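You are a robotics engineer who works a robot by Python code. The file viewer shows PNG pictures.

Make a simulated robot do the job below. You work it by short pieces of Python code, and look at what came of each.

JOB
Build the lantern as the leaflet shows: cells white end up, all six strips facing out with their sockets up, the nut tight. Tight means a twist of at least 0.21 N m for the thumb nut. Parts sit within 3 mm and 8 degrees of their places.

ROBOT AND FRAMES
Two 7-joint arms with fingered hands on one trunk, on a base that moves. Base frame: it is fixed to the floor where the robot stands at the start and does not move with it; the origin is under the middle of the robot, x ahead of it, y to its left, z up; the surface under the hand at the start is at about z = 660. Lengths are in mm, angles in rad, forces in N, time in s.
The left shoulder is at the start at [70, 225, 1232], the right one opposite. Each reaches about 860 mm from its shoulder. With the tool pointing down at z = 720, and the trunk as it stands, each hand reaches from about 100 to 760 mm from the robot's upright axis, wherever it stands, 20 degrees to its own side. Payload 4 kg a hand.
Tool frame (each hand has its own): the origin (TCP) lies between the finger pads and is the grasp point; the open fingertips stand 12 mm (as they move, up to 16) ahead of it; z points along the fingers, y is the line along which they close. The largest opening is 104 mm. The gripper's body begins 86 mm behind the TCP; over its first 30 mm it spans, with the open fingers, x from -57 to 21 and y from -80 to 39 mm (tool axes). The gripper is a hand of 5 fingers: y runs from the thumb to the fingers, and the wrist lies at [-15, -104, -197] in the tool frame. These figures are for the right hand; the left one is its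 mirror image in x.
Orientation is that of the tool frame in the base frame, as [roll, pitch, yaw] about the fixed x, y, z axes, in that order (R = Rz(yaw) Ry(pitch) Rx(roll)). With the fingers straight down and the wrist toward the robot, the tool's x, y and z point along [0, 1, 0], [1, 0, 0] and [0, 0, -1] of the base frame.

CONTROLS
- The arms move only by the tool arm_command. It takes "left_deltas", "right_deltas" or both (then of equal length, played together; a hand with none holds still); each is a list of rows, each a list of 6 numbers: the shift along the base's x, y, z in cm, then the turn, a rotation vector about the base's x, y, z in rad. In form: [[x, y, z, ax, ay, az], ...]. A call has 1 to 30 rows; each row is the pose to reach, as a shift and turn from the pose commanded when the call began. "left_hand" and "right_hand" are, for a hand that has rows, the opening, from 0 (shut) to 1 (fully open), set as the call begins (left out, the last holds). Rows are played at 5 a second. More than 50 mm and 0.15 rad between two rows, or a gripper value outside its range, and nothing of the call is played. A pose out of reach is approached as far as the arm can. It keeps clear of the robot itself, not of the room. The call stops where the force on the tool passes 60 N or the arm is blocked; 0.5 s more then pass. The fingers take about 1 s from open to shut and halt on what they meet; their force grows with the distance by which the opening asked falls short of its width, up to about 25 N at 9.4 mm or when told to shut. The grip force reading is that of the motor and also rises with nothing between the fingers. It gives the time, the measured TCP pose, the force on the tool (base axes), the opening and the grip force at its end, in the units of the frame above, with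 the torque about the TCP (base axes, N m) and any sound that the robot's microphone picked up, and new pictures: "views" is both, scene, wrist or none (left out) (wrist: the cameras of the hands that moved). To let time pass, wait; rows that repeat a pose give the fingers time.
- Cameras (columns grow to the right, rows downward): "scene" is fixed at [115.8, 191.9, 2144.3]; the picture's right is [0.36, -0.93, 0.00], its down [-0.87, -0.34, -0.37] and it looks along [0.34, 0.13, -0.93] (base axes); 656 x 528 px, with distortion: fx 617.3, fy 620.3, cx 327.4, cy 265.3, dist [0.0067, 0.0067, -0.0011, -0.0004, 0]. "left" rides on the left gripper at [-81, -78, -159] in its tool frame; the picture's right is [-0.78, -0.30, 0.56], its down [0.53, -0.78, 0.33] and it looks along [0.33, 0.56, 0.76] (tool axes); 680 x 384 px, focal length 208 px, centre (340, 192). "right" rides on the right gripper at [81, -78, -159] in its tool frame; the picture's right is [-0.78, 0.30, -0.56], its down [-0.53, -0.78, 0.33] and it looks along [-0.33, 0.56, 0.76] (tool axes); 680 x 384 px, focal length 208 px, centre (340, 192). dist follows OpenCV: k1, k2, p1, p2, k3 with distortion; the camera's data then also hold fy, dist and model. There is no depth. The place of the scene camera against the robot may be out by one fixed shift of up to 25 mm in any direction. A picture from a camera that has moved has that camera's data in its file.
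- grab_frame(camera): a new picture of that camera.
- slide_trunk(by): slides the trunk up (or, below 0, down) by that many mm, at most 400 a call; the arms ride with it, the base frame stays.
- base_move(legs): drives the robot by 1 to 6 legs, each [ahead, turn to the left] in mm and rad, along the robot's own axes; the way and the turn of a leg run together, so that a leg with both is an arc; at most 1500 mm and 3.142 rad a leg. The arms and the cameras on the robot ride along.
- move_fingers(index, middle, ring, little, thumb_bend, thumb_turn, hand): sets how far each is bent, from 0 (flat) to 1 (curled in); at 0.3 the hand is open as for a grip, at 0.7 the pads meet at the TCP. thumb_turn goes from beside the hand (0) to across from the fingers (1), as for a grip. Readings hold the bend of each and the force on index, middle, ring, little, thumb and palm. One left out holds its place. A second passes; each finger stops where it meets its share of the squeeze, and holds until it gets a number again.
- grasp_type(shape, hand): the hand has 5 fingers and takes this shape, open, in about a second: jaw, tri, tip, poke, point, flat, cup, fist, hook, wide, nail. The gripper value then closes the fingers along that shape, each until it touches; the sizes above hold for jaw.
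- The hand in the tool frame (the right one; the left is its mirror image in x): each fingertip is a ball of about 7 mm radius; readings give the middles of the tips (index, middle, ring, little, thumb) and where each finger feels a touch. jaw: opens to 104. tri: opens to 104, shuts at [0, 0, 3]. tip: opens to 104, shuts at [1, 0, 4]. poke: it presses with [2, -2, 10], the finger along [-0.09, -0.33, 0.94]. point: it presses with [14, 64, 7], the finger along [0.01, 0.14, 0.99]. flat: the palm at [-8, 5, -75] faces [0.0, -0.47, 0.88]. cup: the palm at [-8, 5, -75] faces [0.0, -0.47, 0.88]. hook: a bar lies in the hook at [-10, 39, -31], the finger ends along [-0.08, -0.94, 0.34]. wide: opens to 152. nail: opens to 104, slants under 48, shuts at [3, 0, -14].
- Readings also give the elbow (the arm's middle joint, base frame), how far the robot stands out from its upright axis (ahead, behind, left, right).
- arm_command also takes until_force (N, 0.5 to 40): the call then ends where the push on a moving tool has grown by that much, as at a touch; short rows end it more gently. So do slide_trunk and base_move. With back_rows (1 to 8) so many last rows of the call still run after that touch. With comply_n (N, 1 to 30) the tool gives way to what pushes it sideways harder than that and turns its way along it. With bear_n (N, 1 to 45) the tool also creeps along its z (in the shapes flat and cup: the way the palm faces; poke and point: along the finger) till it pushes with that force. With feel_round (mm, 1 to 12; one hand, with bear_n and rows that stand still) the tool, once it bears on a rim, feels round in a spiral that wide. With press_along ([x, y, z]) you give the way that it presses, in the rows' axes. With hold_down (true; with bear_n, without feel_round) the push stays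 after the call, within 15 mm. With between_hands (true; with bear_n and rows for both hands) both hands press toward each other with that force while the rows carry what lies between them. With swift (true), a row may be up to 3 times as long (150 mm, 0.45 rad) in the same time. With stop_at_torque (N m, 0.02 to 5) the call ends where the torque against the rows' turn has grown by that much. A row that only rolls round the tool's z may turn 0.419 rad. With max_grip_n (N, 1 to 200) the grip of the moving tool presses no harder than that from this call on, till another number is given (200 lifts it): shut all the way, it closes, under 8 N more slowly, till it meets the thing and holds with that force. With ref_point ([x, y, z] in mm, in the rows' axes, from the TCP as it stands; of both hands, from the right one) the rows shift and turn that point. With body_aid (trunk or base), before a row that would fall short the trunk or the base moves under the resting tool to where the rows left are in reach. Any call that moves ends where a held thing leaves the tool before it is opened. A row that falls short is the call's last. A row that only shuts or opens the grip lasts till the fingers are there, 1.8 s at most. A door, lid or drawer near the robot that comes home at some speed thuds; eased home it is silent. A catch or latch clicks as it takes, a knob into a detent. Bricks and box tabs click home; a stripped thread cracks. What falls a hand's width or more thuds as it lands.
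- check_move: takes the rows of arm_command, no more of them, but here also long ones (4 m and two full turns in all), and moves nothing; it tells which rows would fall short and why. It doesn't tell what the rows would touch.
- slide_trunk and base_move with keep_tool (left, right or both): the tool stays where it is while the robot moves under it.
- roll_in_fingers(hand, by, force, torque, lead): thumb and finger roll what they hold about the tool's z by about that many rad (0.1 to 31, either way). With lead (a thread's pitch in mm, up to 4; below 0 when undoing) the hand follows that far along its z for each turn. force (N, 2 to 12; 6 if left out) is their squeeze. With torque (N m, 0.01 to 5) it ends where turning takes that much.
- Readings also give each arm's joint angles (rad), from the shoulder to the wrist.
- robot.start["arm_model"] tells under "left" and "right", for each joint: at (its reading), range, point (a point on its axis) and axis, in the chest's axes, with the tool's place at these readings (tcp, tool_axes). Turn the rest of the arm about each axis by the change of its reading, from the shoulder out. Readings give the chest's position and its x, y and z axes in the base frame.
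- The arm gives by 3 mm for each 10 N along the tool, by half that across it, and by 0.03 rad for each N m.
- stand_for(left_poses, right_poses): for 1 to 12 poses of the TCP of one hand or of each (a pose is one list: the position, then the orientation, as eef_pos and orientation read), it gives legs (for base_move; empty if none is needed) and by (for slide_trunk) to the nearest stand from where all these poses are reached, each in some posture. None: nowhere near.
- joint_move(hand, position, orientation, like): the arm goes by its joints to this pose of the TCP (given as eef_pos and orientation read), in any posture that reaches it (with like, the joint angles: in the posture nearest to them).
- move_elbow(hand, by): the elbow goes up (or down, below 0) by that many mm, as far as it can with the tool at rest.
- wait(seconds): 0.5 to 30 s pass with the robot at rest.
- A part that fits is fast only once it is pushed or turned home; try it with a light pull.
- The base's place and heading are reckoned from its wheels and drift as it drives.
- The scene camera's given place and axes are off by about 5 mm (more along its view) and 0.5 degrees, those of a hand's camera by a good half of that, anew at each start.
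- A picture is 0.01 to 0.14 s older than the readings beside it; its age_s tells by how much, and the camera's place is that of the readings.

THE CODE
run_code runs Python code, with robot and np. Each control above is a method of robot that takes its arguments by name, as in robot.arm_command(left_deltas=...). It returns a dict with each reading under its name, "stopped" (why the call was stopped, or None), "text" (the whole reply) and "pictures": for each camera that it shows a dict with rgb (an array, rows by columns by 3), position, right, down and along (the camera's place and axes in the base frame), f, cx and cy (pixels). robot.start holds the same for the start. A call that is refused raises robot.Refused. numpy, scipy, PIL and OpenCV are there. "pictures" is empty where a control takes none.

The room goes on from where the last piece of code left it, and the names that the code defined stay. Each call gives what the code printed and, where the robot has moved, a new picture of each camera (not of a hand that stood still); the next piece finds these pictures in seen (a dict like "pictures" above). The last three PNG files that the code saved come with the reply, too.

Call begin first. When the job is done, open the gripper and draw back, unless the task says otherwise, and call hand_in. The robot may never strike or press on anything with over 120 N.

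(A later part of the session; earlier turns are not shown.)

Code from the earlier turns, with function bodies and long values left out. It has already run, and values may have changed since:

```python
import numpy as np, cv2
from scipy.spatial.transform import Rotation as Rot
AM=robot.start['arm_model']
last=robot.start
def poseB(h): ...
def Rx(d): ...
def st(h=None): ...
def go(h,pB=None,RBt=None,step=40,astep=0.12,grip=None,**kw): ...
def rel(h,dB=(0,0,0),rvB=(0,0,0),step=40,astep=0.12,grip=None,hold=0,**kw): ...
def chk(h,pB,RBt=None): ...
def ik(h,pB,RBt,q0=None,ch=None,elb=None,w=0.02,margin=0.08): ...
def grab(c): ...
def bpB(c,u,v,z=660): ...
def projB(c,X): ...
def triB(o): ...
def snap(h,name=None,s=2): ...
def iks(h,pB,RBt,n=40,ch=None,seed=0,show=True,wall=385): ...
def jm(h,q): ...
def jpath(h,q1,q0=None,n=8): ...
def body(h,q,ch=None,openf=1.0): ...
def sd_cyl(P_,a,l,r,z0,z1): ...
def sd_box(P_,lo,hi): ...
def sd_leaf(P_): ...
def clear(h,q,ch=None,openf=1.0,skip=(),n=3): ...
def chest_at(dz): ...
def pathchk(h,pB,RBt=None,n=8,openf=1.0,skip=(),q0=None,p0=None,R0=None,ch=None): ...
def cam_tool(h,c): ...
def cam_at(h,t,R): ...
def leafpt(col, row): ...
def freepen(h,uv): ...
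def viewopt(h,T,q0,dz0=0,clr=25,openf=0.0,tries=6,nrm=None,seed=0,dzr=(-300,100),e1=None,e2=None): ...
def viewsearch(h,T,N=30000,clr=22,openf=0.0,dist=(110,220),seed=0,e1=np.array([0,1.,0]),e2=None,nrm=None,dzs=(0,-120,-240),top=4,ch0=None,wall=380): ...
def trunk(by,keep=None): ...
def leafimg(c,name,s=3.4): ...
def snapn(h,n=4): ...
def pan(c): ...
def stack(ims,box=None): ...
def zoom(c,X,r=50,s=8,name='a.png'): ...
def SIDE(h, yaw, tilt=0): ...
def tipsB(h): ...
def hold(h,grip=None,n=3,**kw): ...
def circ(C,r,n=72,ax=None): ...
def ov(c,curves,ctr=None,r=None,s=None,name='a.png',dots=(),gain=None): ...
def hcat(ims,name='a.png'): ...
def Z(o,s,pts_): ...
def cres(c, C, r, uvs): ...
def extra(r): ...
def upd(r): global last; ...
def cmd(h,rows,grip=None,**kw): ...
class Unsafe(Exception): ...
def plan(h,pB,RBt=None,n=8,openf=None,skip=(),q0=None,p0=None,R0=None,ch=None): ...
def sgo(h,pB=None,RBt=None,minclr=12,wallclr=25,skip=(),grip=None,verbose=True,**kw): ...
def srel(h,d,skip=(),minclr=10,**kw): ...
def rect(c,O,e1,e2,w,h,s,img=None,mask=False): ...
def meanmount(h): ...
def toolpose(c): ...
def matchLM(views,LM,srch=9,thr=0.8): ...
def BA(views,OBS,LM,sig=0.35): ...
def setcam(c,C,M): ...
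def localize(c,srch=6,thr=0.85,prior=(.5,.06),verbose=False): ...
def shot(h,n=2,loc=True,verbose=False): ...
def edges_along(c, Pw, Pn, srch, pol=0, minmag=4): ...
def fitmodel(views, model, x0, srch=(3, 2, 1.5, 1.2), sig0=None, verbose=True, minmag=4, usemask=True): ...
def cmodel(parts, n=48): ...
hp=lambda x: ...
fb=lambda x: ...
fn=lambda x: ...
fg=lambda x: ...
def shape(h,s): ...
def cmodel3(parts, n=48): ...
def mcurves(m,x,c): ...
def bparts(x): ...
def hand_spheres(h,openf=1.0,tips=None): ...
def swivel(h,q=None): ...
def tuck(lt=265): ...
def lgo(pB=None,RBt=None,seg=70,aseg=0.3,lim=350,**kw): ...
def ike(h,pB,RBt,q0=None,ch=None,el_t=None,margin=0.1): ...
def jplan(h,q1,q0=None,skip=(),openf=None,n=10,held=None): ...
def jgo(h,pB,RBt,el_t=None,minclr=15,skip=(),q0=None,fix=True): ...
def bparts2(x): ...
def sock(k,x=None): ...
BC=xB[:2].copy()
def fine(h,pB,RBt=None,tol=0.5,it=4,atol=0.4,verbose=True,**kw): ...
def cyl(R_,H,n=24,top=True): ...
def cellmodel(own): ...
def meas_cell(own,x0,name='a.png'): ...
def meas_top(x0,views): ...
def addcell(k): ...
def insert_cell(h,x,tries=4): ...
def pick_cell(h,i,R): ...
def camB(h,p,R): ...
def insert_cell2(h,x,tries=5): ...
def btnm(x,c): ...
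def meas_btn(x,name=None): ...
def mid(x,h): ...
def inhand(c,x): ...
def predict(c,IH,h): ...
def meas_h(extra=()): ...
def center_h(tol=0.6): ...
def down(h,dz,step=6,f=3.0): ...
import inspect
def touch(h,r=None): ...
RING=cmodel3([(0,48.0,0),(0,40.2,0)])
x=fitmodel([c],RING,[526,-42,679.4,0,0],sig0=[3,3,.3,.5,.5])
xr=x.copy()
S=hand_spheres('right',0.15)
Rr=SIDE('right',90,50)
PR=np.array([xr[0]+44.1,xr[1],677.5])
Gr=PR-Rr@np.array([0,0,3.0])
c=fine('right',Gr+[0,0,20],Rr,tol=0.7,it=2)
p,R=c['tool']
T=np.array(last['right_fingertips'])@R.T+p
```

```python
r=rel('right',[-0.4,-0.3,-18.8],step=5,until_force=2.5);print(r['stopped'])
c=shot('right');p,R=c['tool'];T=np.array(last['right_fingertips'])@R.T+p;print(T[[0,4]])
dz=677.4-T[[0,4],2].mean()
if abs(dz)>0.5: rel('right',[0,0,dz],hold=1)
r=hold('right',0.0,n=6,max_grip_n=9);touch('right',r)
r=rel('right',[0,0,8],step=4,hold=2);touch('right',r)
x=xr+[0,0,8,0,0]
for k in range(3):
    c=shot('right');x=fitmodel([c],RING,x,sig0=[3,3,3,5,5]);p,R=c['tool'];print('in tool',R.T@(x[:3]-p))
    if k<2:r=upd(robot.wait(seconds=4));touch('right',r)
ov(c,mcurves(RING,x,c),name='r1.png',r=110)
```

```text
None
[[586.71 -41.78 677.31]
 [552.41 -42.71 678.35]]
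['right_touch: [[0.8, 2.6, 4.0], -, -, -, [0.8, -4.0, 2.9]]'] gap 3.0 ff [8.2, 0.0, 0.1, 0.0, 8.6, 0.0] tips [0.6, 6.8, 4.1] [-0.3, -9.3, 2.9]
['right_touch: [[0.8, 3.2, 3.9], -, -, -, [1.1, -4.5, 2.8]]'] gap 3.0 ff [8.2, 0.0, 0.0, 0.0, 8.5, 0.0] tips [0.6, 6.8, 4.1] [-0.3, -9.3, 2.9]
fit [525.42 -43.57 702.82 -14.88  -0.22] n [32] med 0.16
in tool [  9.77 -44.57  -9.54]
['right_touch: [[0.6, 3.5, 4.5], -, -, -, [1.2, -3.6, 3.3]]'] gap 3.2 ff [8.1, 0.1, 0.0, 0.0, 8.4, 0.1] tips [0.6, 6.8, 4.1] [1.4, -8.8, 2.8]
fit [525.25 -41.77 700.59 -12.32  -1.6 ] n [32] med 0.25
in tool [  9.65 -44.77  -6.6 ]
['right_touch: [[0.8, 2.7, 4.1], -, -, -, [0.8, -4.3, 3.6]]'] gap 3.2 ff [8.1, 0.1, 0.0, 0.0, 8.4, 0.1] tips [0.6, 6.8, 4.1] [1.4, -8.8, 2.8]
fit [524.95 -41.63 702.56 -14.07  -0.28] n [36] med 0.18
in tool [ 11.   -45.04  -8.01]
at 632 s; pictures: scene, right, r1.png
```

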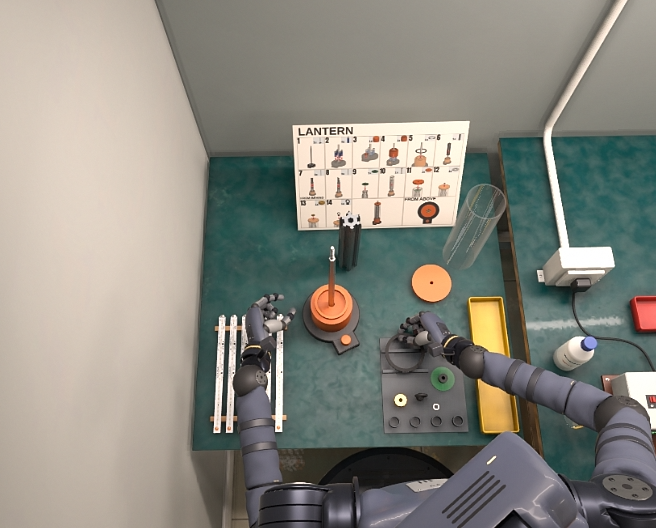

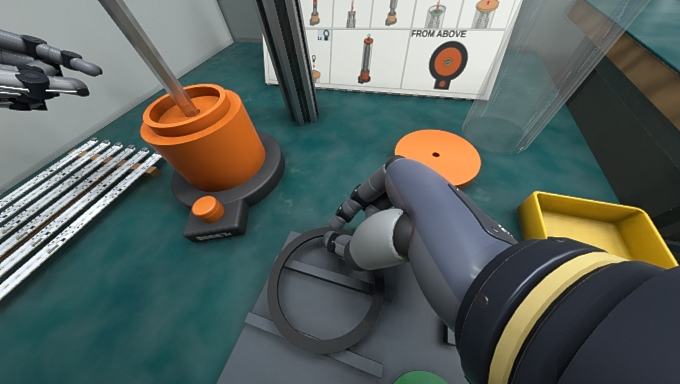

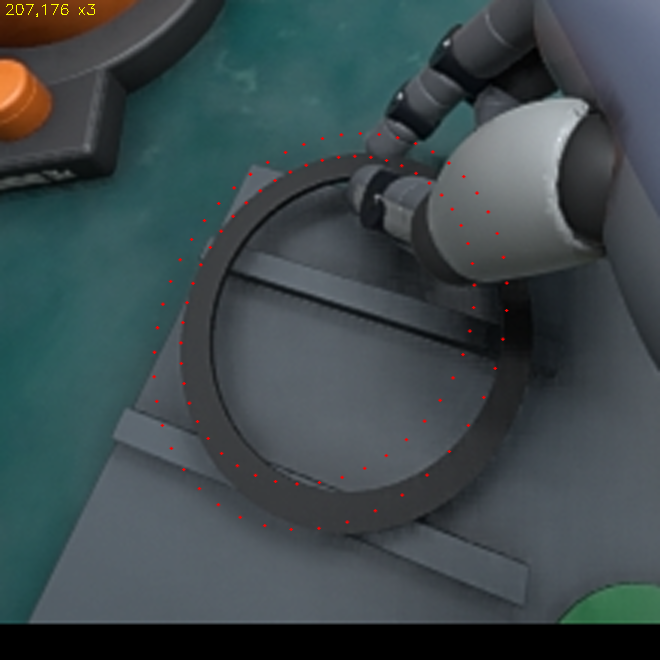

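```python
def fitscore(views,model,x,sr=1.2):
    n=0
    for c in views:
        Pw,Pn,vis=model(np.array(x,float),c);ok,e,nn=edges_along(c,Pw,Pn,sr);ok&=vis
        d=np.abs(((np.atleast_2d(projB(c,Pw))-e)*nn).sum(1));n+=np.exp(-(d[ok]/0.5)**2).sum()
    return n
best=[]
for dl in(-4,0,4):
  for dz,tl in((8,0),(5,-4),(3,-7)):
    x=fitmodel([c],RING,xr+[0,dl,dz,0,tl],sig0=[3,3,3,5,5],verbose=False);best.append((fitscore([c],RING,x),x))
best.sort(key=lambda t:-t[0])
for b in best[:4]:print(b)
x=best[0][1];p,R=c['tool'];print('in tool',R.T@(x[:3]-p))
ov(c,mcurves(RING,x,c),name='r1.png',r=110)
```

```text
(np.float64(66.82608166226464), array([526.25, -48.73, 687.84,   1.11,   0.23]))
(np.float64(66.39104879870641), array([526.26, -48.73, 687.71,   1.28,   0.19]))
(np.float64(66.15295970312198), array([526.26, -48.73, 687.66,   1.33,   0.2 ]))
(np.float64(30.37756105984414), array([526.57, -41.28, 680.28,  -7.57,  -4.37]))
in tool [ -3.93 -43.68  -1.36]
at 632 s; pictures: r1.png
```

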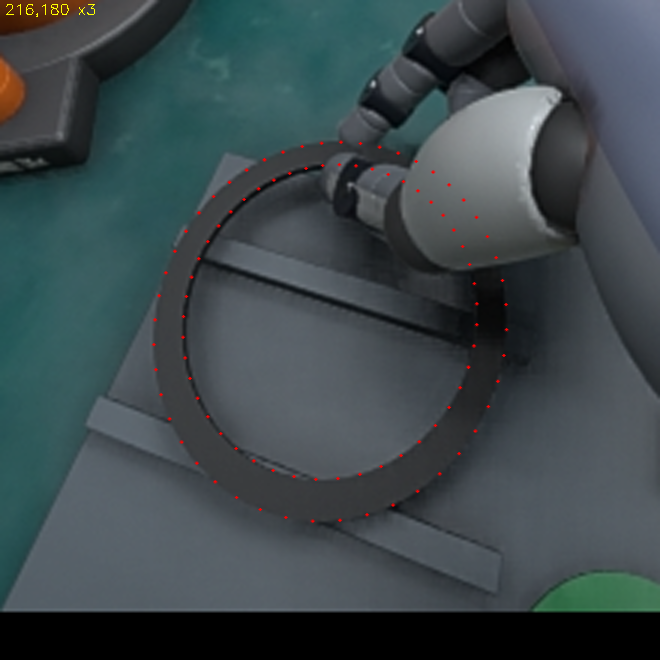

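```python
RT=R.T@(x[:3]-p)   # ring top centre in tool
Pover=np.array([BC[0],BC[1],1120.])-Rr@RT
print(Pover)
p0,R0_=poseB('right')
q,e,el,w=plan('right',[p0[0],p0[1],Pover[2]],Rr);print(q,e,el,w[:3])
q,e,el,w=plan('right',Pover,Rr,q0=q,p0=np.array([p0[0],p0[1],Pover[2]]),R0=Rr);print(q,e,el,w[:3])
q,e,el,w=plan('right',Pover-[0,0,345],Rr,q0=q,p0=Pover,R0=Rr);print(q,e,el,w[:4])
print(AM['right']['range'])
```

```text
[ 674.52  132.87 1121.49]
[ 1.47  0.79 -1.37  2.2   0.95 -1.03  1.78] 0.0003342458226351449 [ 393.98 -480.8  1217.89] [(73, 'table', 34, 0.12), (75, 'psu', 64, 0.12), (80, 'bottle', 59, 0.12)]
[ 1.51  0.17 -1.42  1.52  0.91 -0.98  1.72] 9.952312082373959e-05 [ 477.51 -299.23 1222.44] [(23, 'rod', 34, 0.88), (216, 'core', 6, 1.0), (234, 'tube', 22, 0.12)]
[ 0.93  0.01 -1.59  0.95  0.3  -0.41  1.85] 0.0001930160622908083 [ 413.5  -243.91 1040.99] [(1, 'lant', 34, 1.0), (8, 'rod', 30, 0.25), (39, 'core', 35, 0.88), (71, 'base', 34, 1.0)]
[[-1.15192, 2.96706], [-0.40143, 2.56563], [-2.56563, 2.56563], [0.03491, 2.51327], [-2.86234, 2.86234], [-2.00713, 2.00713], [-3.00197, 3.00197]]
at 632 s; pictures: none, as the robot has not moved
```

```python
def ringfit(c,views=()):
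    p,R=c['tool'];n0=R@RN
    x0=np.r_[p+R@RT,np.degrees(-np.arcsin(n0[1])),np.degrees(np.arcsin(n0[0]))]
    x=fitmodel([c]+list(views),RING,x0,sig0=[2,2,2,3,3],srch=(2.5,1.8,1.2));print('in tool',R.T@(x[:3]-p),'score',fitscore([c],RING,x).round())
    return x
RN=R.T@Rot.from_rotvec(np.radians([x[3],x[4],0])).apply([0,0,1])
sgo('right',[p0[0]+20,p0[1],900],Rr,step=30);touch('right')
sgo('right',[p0[0]+40,p0[1]+20,Pover[2]],Rr,step=30);touch('right')
sgo('right',Pover+[10,0,0],Rr,step=25);touch('right')
c=shot('right');x=ringfit(c)
ov(c,mcurves(RING,x,c)+[np.array([[BC[0],BC[1],z] for z in (700,1094.5)])],name='r1.png',r=150)
```

```text
right [588.3 -42.5 901.6] elb [ 379. -464. 1114.] [(141, 'tube', 41), (158, 'rod', 6)]
['right_touch: [[2.0, 3.1, 3.6], -, -, -, [0.7, -3.9, 2.8]]'] gap 4.2 ff [8.2, 0.0, 0.1, 0.1, 8.4, 0.1] tips [1.7, 7.0, 4.5] [0.4, -9.4, 3.3]
right [ 608.3  -24.1 1119.5] elb [ 413. -461. 1242.] [(139, 'rod', 6), (217, 'tube', 22)]
['right_touch: [[2.2, 3.1, 3.7], -, -, -, [1.1, -3.3, 2.8]]'] gap 4.3 ff [8.0, 0.0, 0.0, 0.0, 8.3, 0.0] tips [1.7, 7.0, 4.5] [1.7, -9.4, 2.9]
right [ 687.   131.5 1121.6] elb [ 477. -298. 1243.] [(38, 'rod', 34), (212, 'core', 6)]
['right_touch: [[1.8, 3.1, 4.4], -, -, -, [1.0, -2.6, 2.9]]'] gap 4.3 ff [8.0, 0.0, 0.1, 0.1, 8.4, 0.0] tips [1.7, 7.0, 4.5] [1.7, -9.4, 2.9]
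fit [ 643.32  126.91 1119.57    1.97   -1.9 ] n [67] med 0.12
in tool [ -4.8  -43.47  -1.67] score 70.0
at 639 s; pictures: scene, right, r1.png
```

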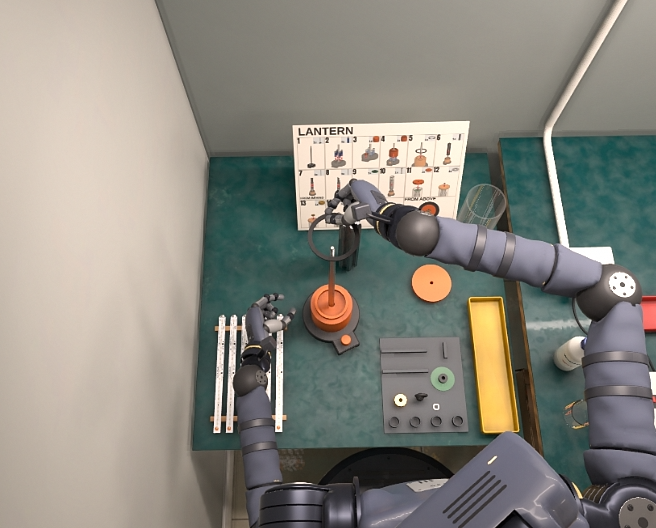

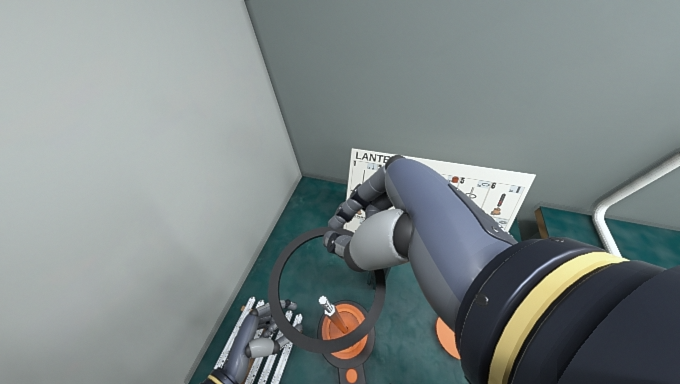

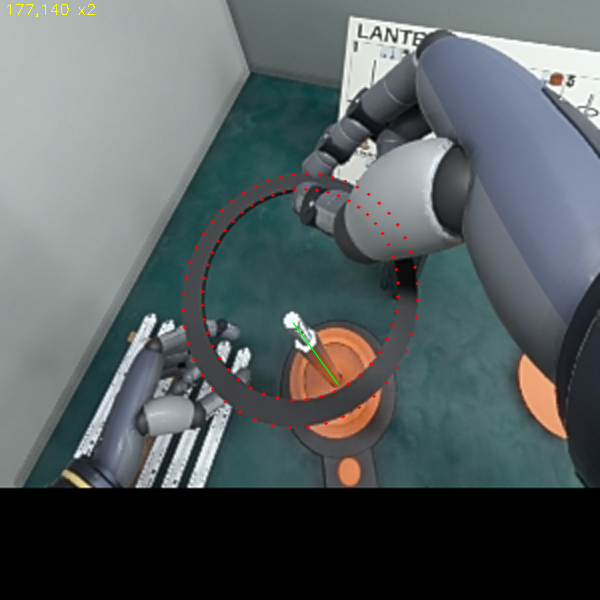

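```python
rel('right',[-7,0,0],hold=1)
HEXV=[]
for dz in (90,45,40):
    r=srel('right',[0,0,-dz],minclr=8,step=10,until_force=3)
    if r['stopped']:break
    HEXV.append(shot('right'))
touch('right')
ims=[ov(k,[np.array([[BC[0],BC[1],z] for z in (1041.5,1094.5)])],ctr=np.array([BC[0],BC[1],1045]),r=50,s=6,name=None) for k in HEXV]
hcat(ims,'r2.png')
x=ringfit(HEXV[-1])
```

```text
['right_touch: [[1.3, 3.1, 3.5], -, -, -, [-0.3, -2.8, 3.1]]'] gap 2.5 ff [7.9, 0.0, 0.0, 0.0, 7.8, 0.0] tips [0.9, 7.6, 3.8] [-1.6, -8.1, 3.4]
fit [636.36 125.39 942.51  23.82  14.92] n [46] med 0.32
in tool [ -7.   -43.33  -1.82] score 26.0
at 648 s; pictures: scene, right, r2.png
```

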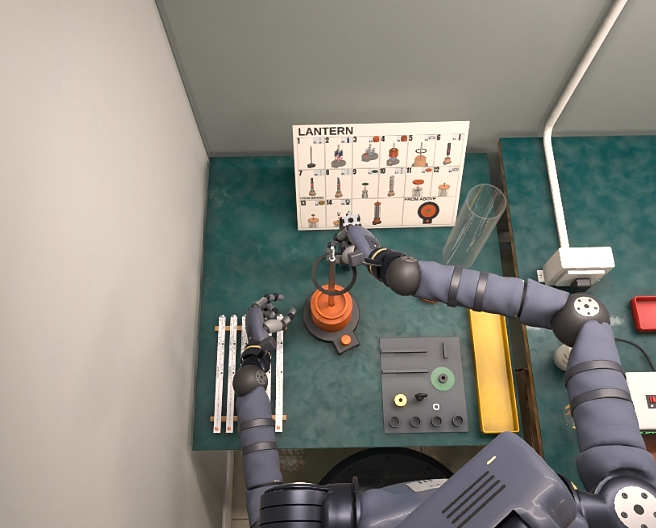

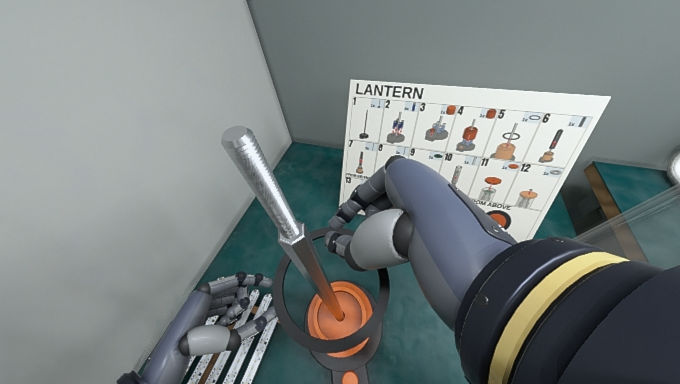

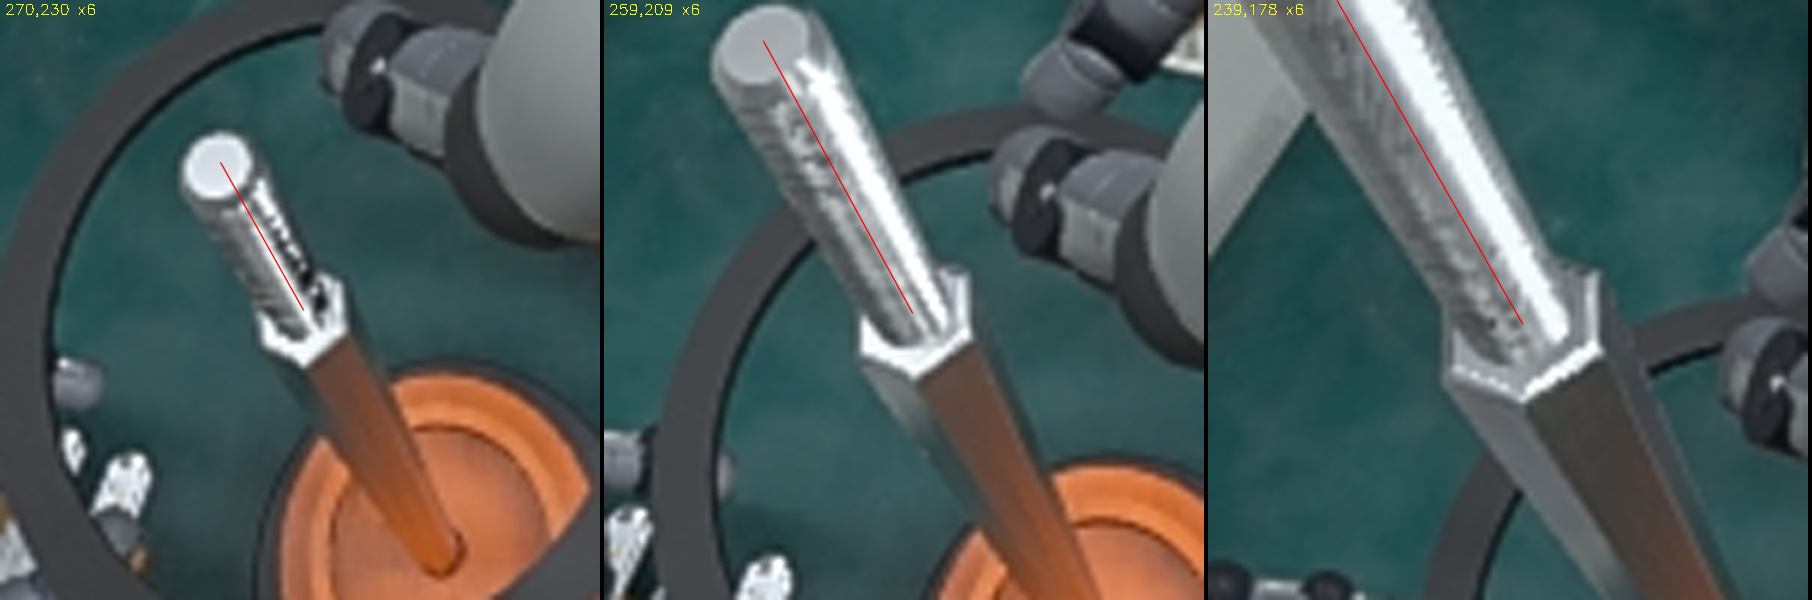

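```python
k=HEXV[2]
for u,v in [(1443-1208,378),(1523-1208,402),(1602-1208,352),(1600-1208,268)]:
    X=bpB(k,239+u/6,178+v/6,1040.5);d=X[:2]-np.array(BC[:2]);print(X,np.hypot(*d),np.degrees(np.arctan2(d[1],d[0])))
im=rect(k,[BC[0]+12,BC[1]+12,1041],[0,-1,0],[-1,0,0],24,24,25)
def ringfit2(c,views=(),x0=None):
    p,R=c['tool'];n0=R@RN
    if x0 is None:x0=np.r_[p+R@RT,np.degrees(-np.arcsin(n0[1])),np.degrees(np.arcsin(n0[0]))]
    b=[]
    for dl in(-4,0,4):
        for dz in(-3,0,3):
            x=fitmodel([c]+list(views),RING,x0+[0,dl,dz,0,dz*1.3],sig0=[2,2,2,3,3],srch=(2.5,1.8,1.2),verbose=False);b.append((fitscore([c]+list(views),RING,x),x))
    s,x=max(b,key=lambda t:t[0]);print('ring',x,'in tool',R.T@(x[:3]-p),'score',round(s));return x
x=ringfit2(k)
hcat([im,ov(k,mcurves(RING,x,k),name=None,r=100)],'r2.png')
```

```text
[ 625.75  133.26 1040.5 ] 6.644904580970296 139.8538857323913
[ 625.64  126.77 1040.5 ] 5.6456082846622015 -156.97135229633554
[ 630.69  122.77 1040.5 ] 6.211293770967035 -91.31826713096308
[ 637.05  125.64 1040.5 ] 7.060261512606596 -28.26284916057968
ring [637.27 124.05 942.69   1.97   0.41] in tool [ -7.91 -42.4   -2.82] score 55
at 648 s; pictures: r2.png
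```

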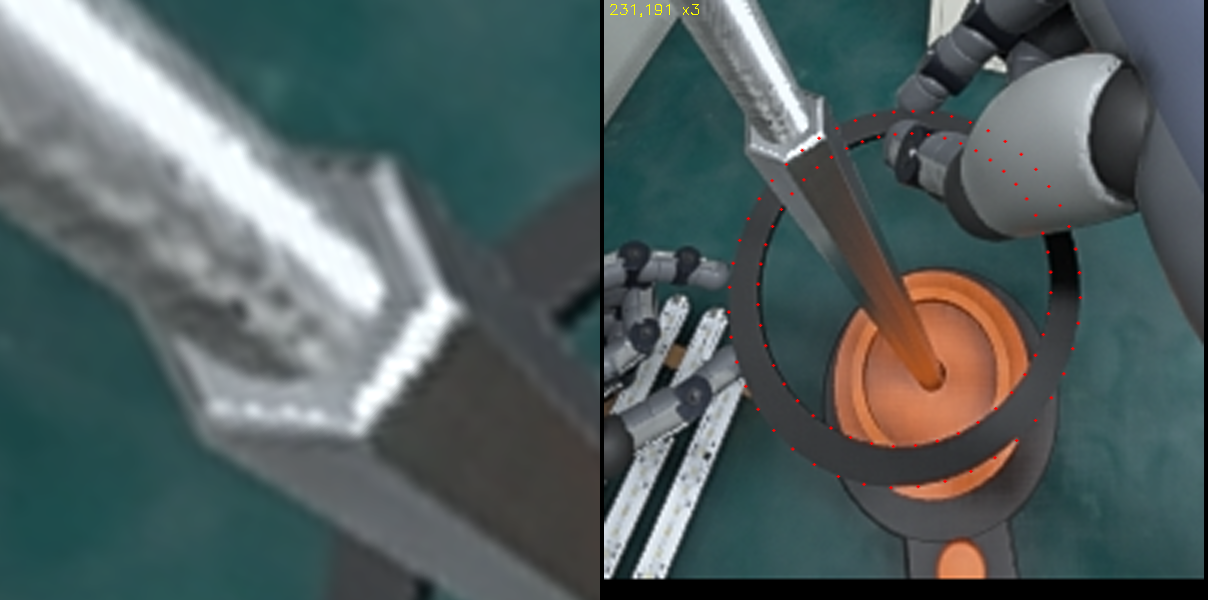

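```python
p,R=k['tool'];RT=R.T@(x[:3]-p);RN=R.T@Rot.from_rotvec(np.radians([x[3],x[4],0])).apply([0,0,1])
HEXA=25.0
r=srel('right',[0,0,-(x[2]-786)],minclr=7,step=10,until_force=3,skip=['lant']);print(r['stopped']);touch('right')
c=shot('right');cl=shot('left')
x=ringfit2(c,[cl])
COL=cmodel3([(0,39.5,0),(0,33.9,0)])
xc_=fitmodel([c,cl],COL,[BC[0],BC[1],765,0,0],sig0=[1,1,1,.3,.3],srch=(2,1.5,1.2))
hcat([ov(k_,mcurves(RING,x,k_)+mcurves(COL,xc_,k_),name=None,r=110,s=4) for k_ in (c,cl)],'r2.png')
```

```text
None
['right_touch: [[1.7, 2.3, 4.0], -, -, -, [0.9, -3.2, 3.4]]'] gap 2.5 ff [7.8, 0.0, 0.0, 0.1, 8.1, 0.1] tips [0.9, 7.6, 3.8] [-0.3, -7.9, 3.7]
ring [636.84 125.72 788.46   1.27  -0.77] in tool [ -5.41 -42.8   -3.34] score 111
fit [631.13 128.44 765.22   0.03   0.33] n [46, 89] med 0.14
at 654 s; pictures: scene, right, r2.png
```

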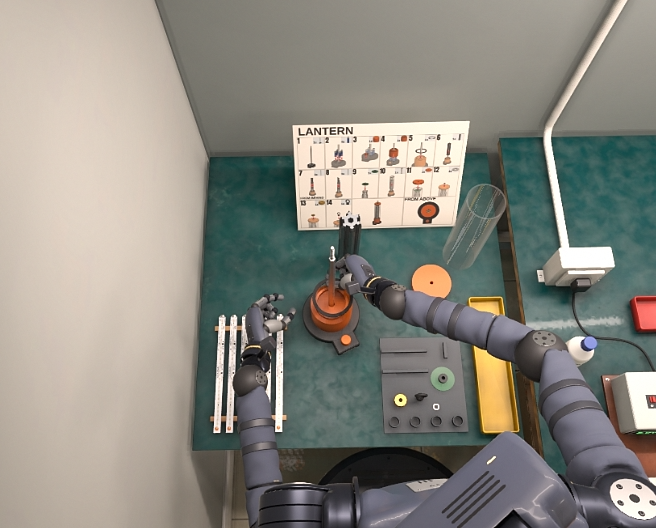

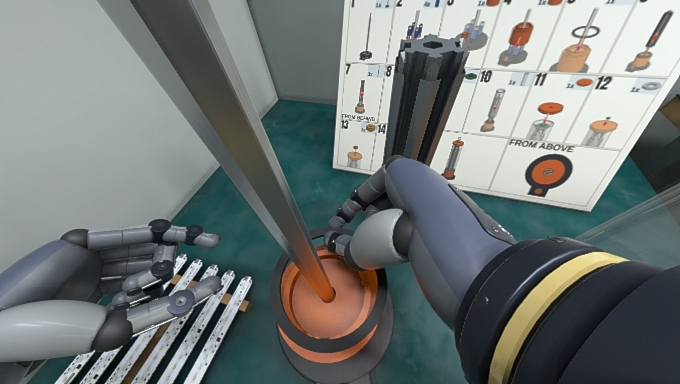

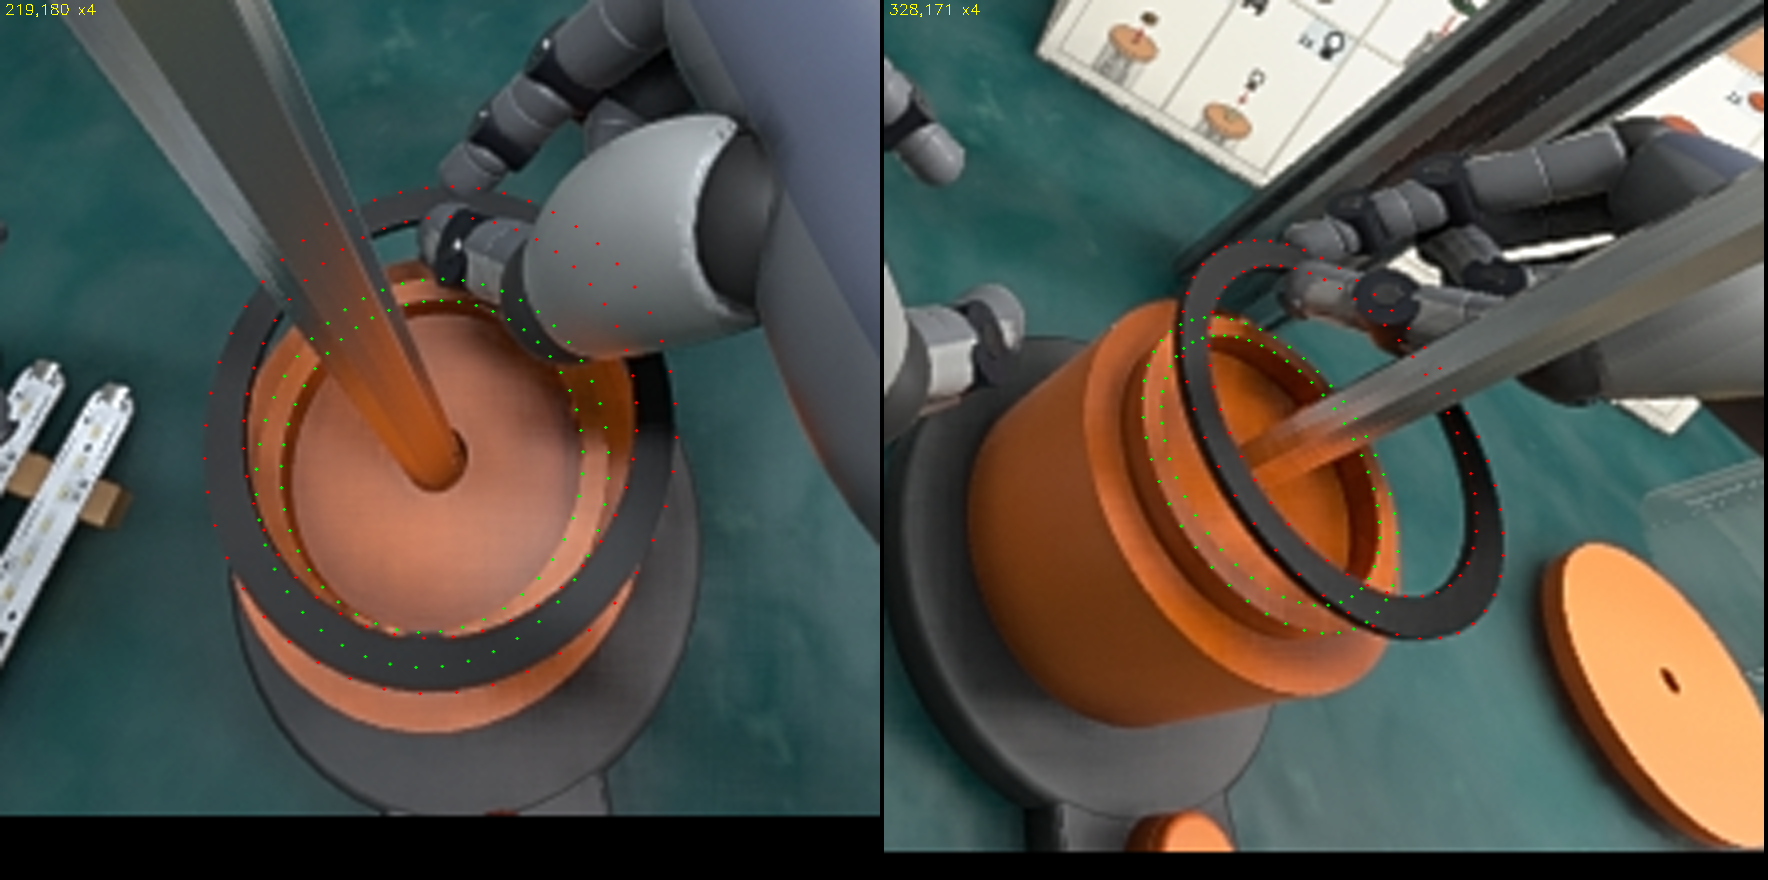

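```python
def relpt(h,pt,dB,rvB,**kw):
    p,R=poseB(h);Q=Rot.from_rotvec(rvB).as_matrix();pn=np.array(pt)+np.array(dB)+Q@(p-np.array(pt))
    return rel(h,pn-p,rvB,**kw)
def ringnow(x0=None):
    global RT,RN,c,cl
    c=shot('right');cl=shot('left');x=ringfit2(c,[cl],x0);p,R=c['tool'];RT=R.T@(x[:3]-p);RN=R.T@Rot.from_rotvec(np.radians([x[3],x[4],0])).apply([0,0,1]);return x
p,R=c['tool'];RT=R.T@(x[:3]-p);RN=R.T@Rot.from_rotvec(np.radians([x[3],x[4],0])).apply([0,0,1])
CC=xc_[:3].copy()
tgt=CC+[-0.7,0,13]
r=relpt('right',x[:3],tgt-x[:3],np.radians([-x[3],-6.5-x[4],0]),step=5,astep=0.04,until_force=3,hold=1);print(r['stopped'])
x=ringnow()
r=rel('right',tgt-x[:3]-[0,0,2],hold=1)
x=ringnow();print(x[:3]-CC)
hcat([ov(k_,mcurves(RING,x,k_)+mcurves(COL,xc_,k_),name=None,r=110,s=4) for k_ in (c,cl)],'r2.png')
```

```text
None
ring [630.19 128.01 776.8    2.04  -4.99] in tool [ -6.17 -42.7   -2.15] score 110
ring [630.25 128.85 776.89  -0.05  -6.1 ] in tool [ -5.4  -42.68  -3.05] score 120
[-0.88  0.41 11.67]
at 656 s; pictures: scene, right, r2.png
```

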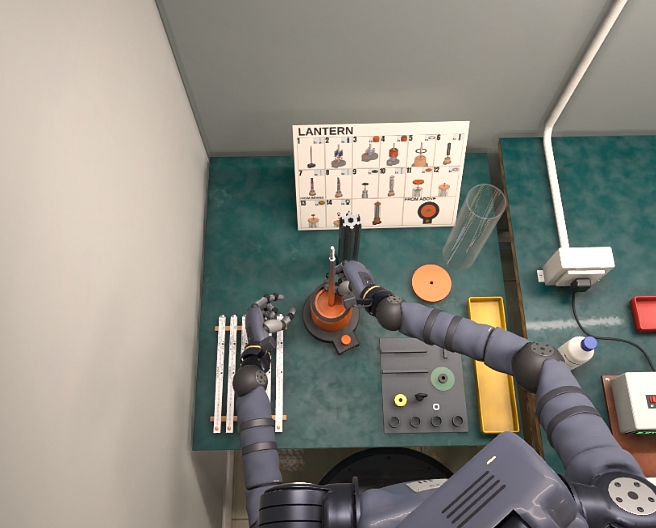

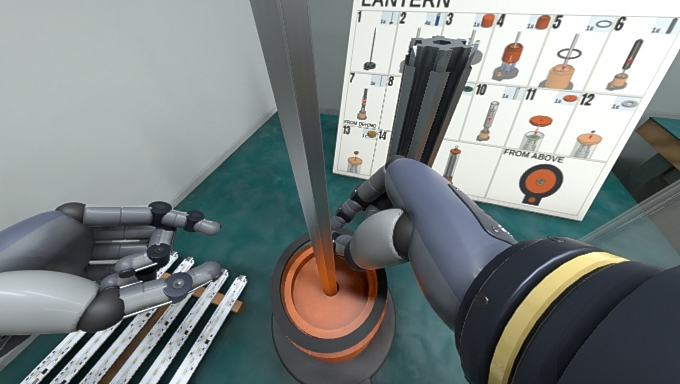

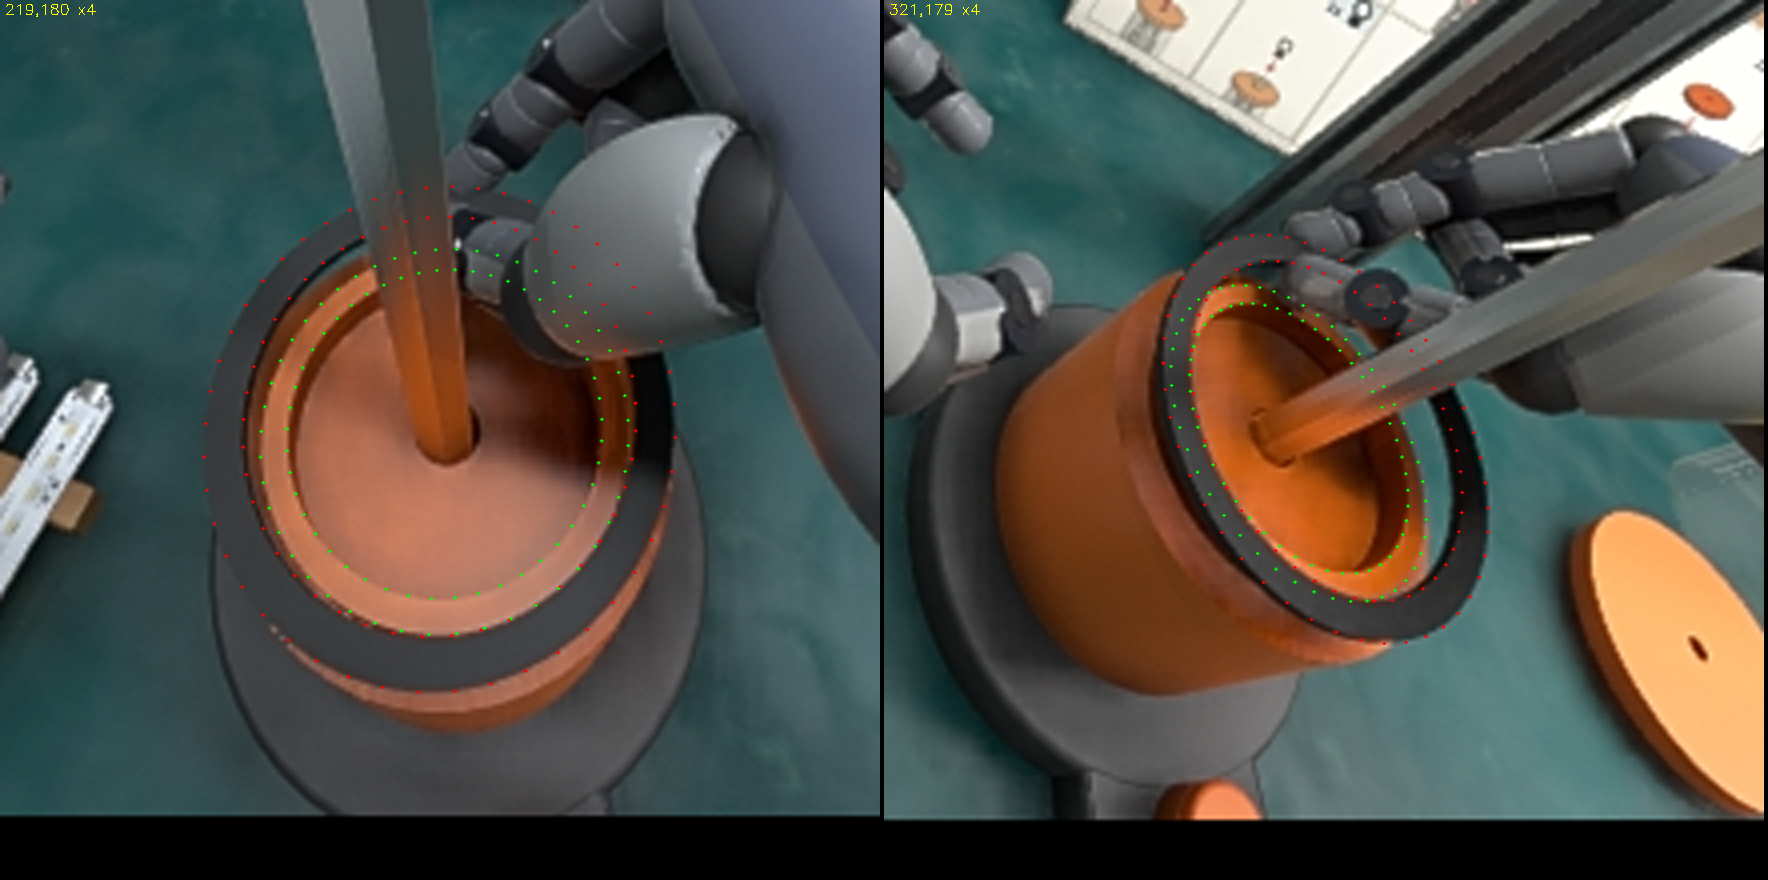

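```python
p,R=c['tool'];T=np.array(last['right_fingertips'])@R.T+p;print(T[[0,4]])
r=rel('right',[-0.3,-0.3,-(T[4,2]-7-765.2-0.3)],step=1.5,until_force=1.5,hold=1);print(r['stopped']);touch('right')
x=ringnow();print(x[:3]-CC)
p,R=c['tool'];T=np.array(last['right_fingertips'])@R.T+p;print(T[[0,4]])
hcat([ov(k_,mcurves(RING,x,k_)+mcurves(COL,xc_,k_),name=None,r=110,s=4) for k_ in (c,cl)],'r2.png')
```

```text
[[680.4  138.1  780.56]
 [665.05 137.09 778.33]]
None
['right_touch: [[0.6, 3.3, 3.9], -, -, -, [0.8, -3.6, 3.9]]'] gap 2.8 ff [8.3, 0.1, 0.1, 0.1, 9.5, 0.0] tips [0.9, 7.6, 3.8] [0.1, -7.2, 2.8]
ring [630.05 129.85 773.15  -0.08  -5.13] in tool [ -4.58 -42.71  -3.05] score 124
[-1.07  1.41  7.93]
[[680.29 138.45 776.32]
 [665.54 137.19 775.1 ]]
at 657 s; pictures: scene, right, r2.png
```

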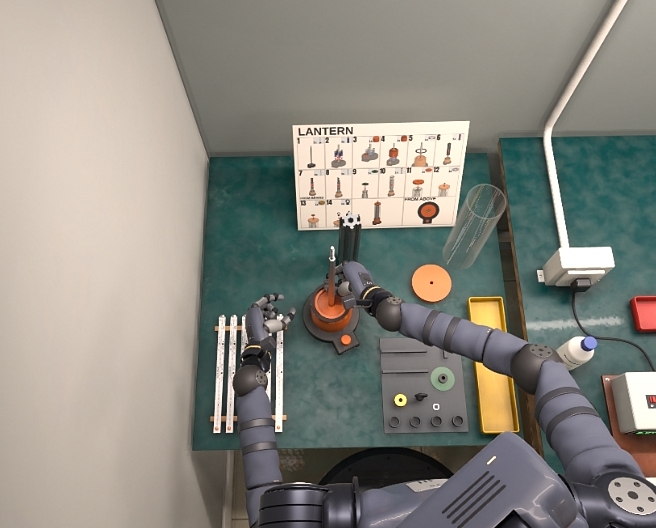

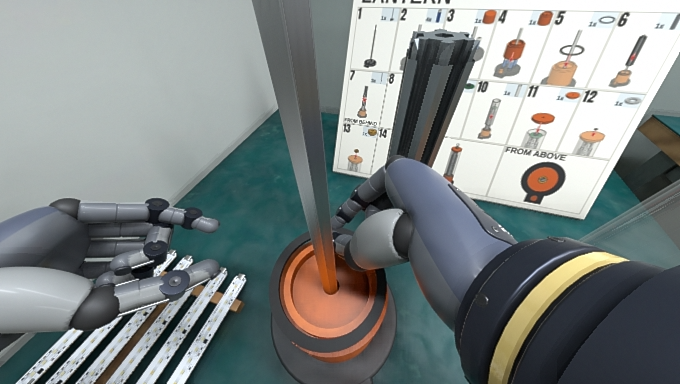

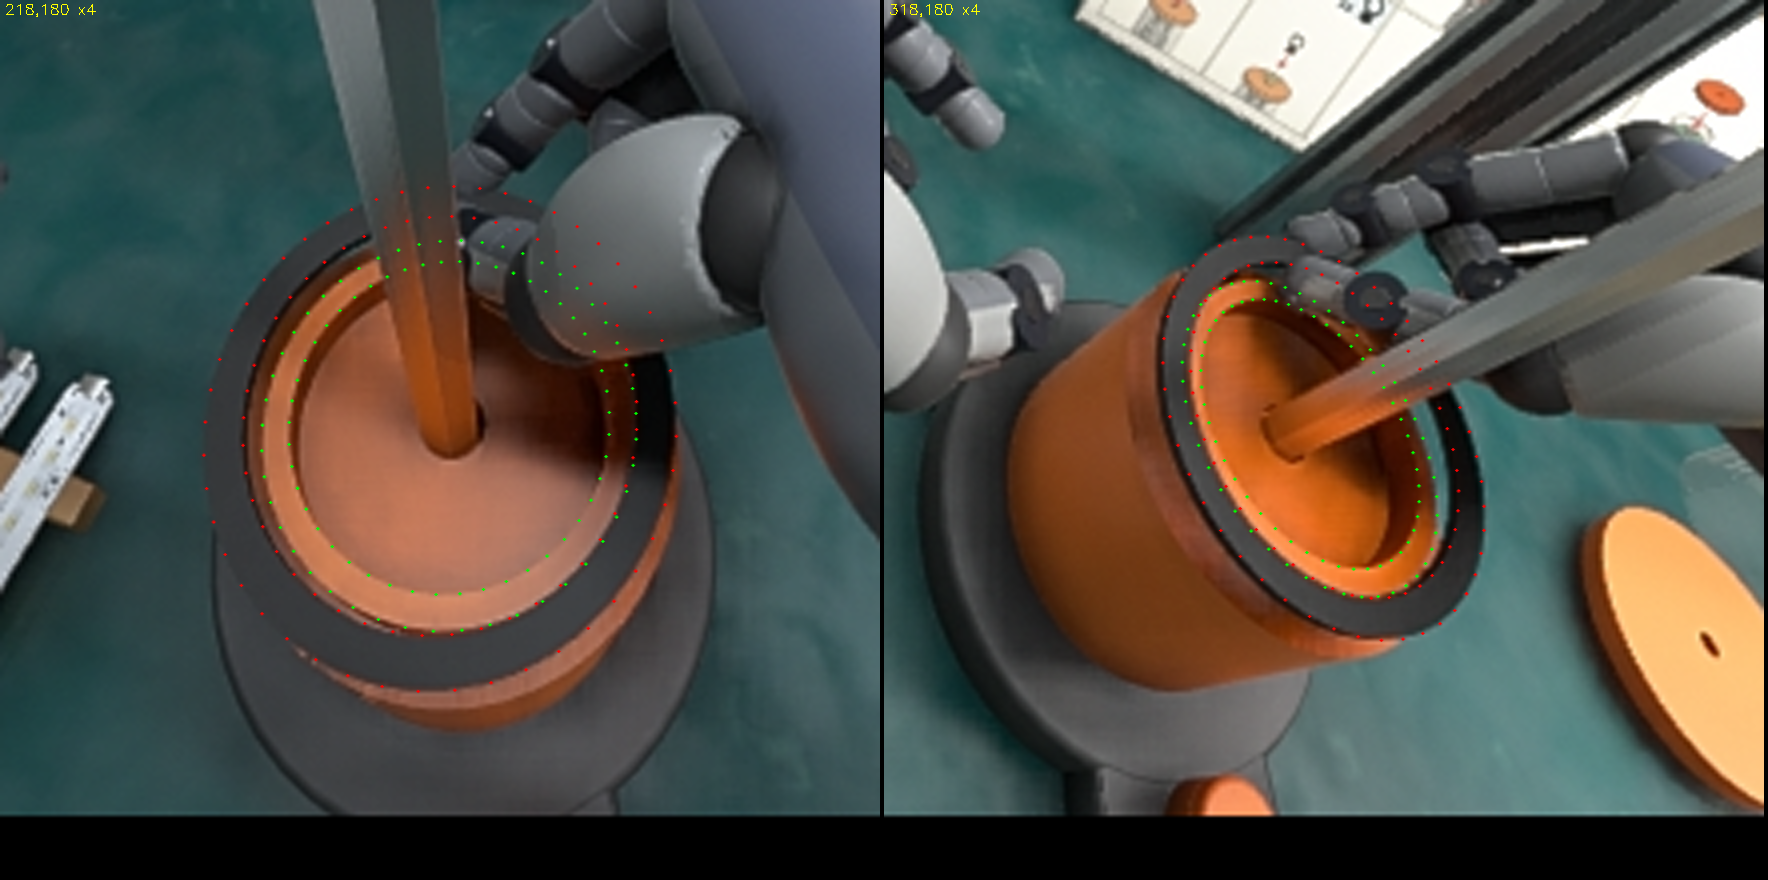

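```python
st('right')
pt=(T[0]+T[4])/2
r=relpt('right',pt,[-0.8,-1.3,0.3],np.radians([0,-5,0]),astep=0.02,until_force=2,hold=1);print(r['stopped']);touch('right');st('right')
x=ringnow();print(x[:3]-CC)
p,R=c['tool'];T=np.array(last['right_fingertips'])@R.T+p;print(T[[0,4]])
hcat([ov(k_,mcurves(RING,x,k_)+mcurves(COL,xc_,k_),name=None,r=110,s=4) for k_ in (c,cl)],'r2.png')
```

```text
right B [673.14 136.05 778.6 ] z [0.08, 0.623, -0.778] y [0.995, 0.0, 0.102] F [0.73 0.46 0.5 ] T [-0.03, -0.01, -0.04] gap 2.8 gf 8.9 ff [8.3, 0.1, 0.1, 0.1, 9.5, 0.0] elb [ 403.66 -242.2  1031.1 ] q [0.88, 0.01, -1.57, 0.99, 0.04, -0.45, 1.99]
  >> stopped in row 4 (right hand): the force on the tool changed by as much as was asked; the commanded pose now lies on the row's line, as far along as the tool got
stopped in row 4 (right hand): the force on the tool changed by as much as was asked; the commanded pose now lies on the row's line, as far along as the tool got
['right_touch: [[1.1, 4.5, 4.3], -, -, -, [0.7, -2.6, 3.8]]'] gap 2.8 ff [8.4, 0.0, 0.1, 0.1, 9.6, 0.0] tips [0.9, 7.6, 3.8] [0.1, -7.2, 2.8]
right B [673.27 134.27 778.2 ] z [0.111, 0.622, -0.775] y [0.989, 0.004, 0.145] F [0.27 0.65 1.4 ] T [-0.01, 0.02, 0.0] gap 2.8 gf 9.2 ff [8.4, 0.0, 0.1, 0.1, 9.6, 0.0] elb [ 398.9  -246.94 1022.3 ] q [0.85, 0.01, -1.53, 1.0, -0.07, -0.45, 2.01]
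ring [630.21 129.76 772.32  -0.11  -6.5 ] in tool [ -3.14 -42.79  -2.94] score 118
[-0.92  1.31  7.1 ]
[[680.44 137.31 776.92]
 [665.76 136.   775.05]]
at 658 s; pictures: scene, r2.png
```

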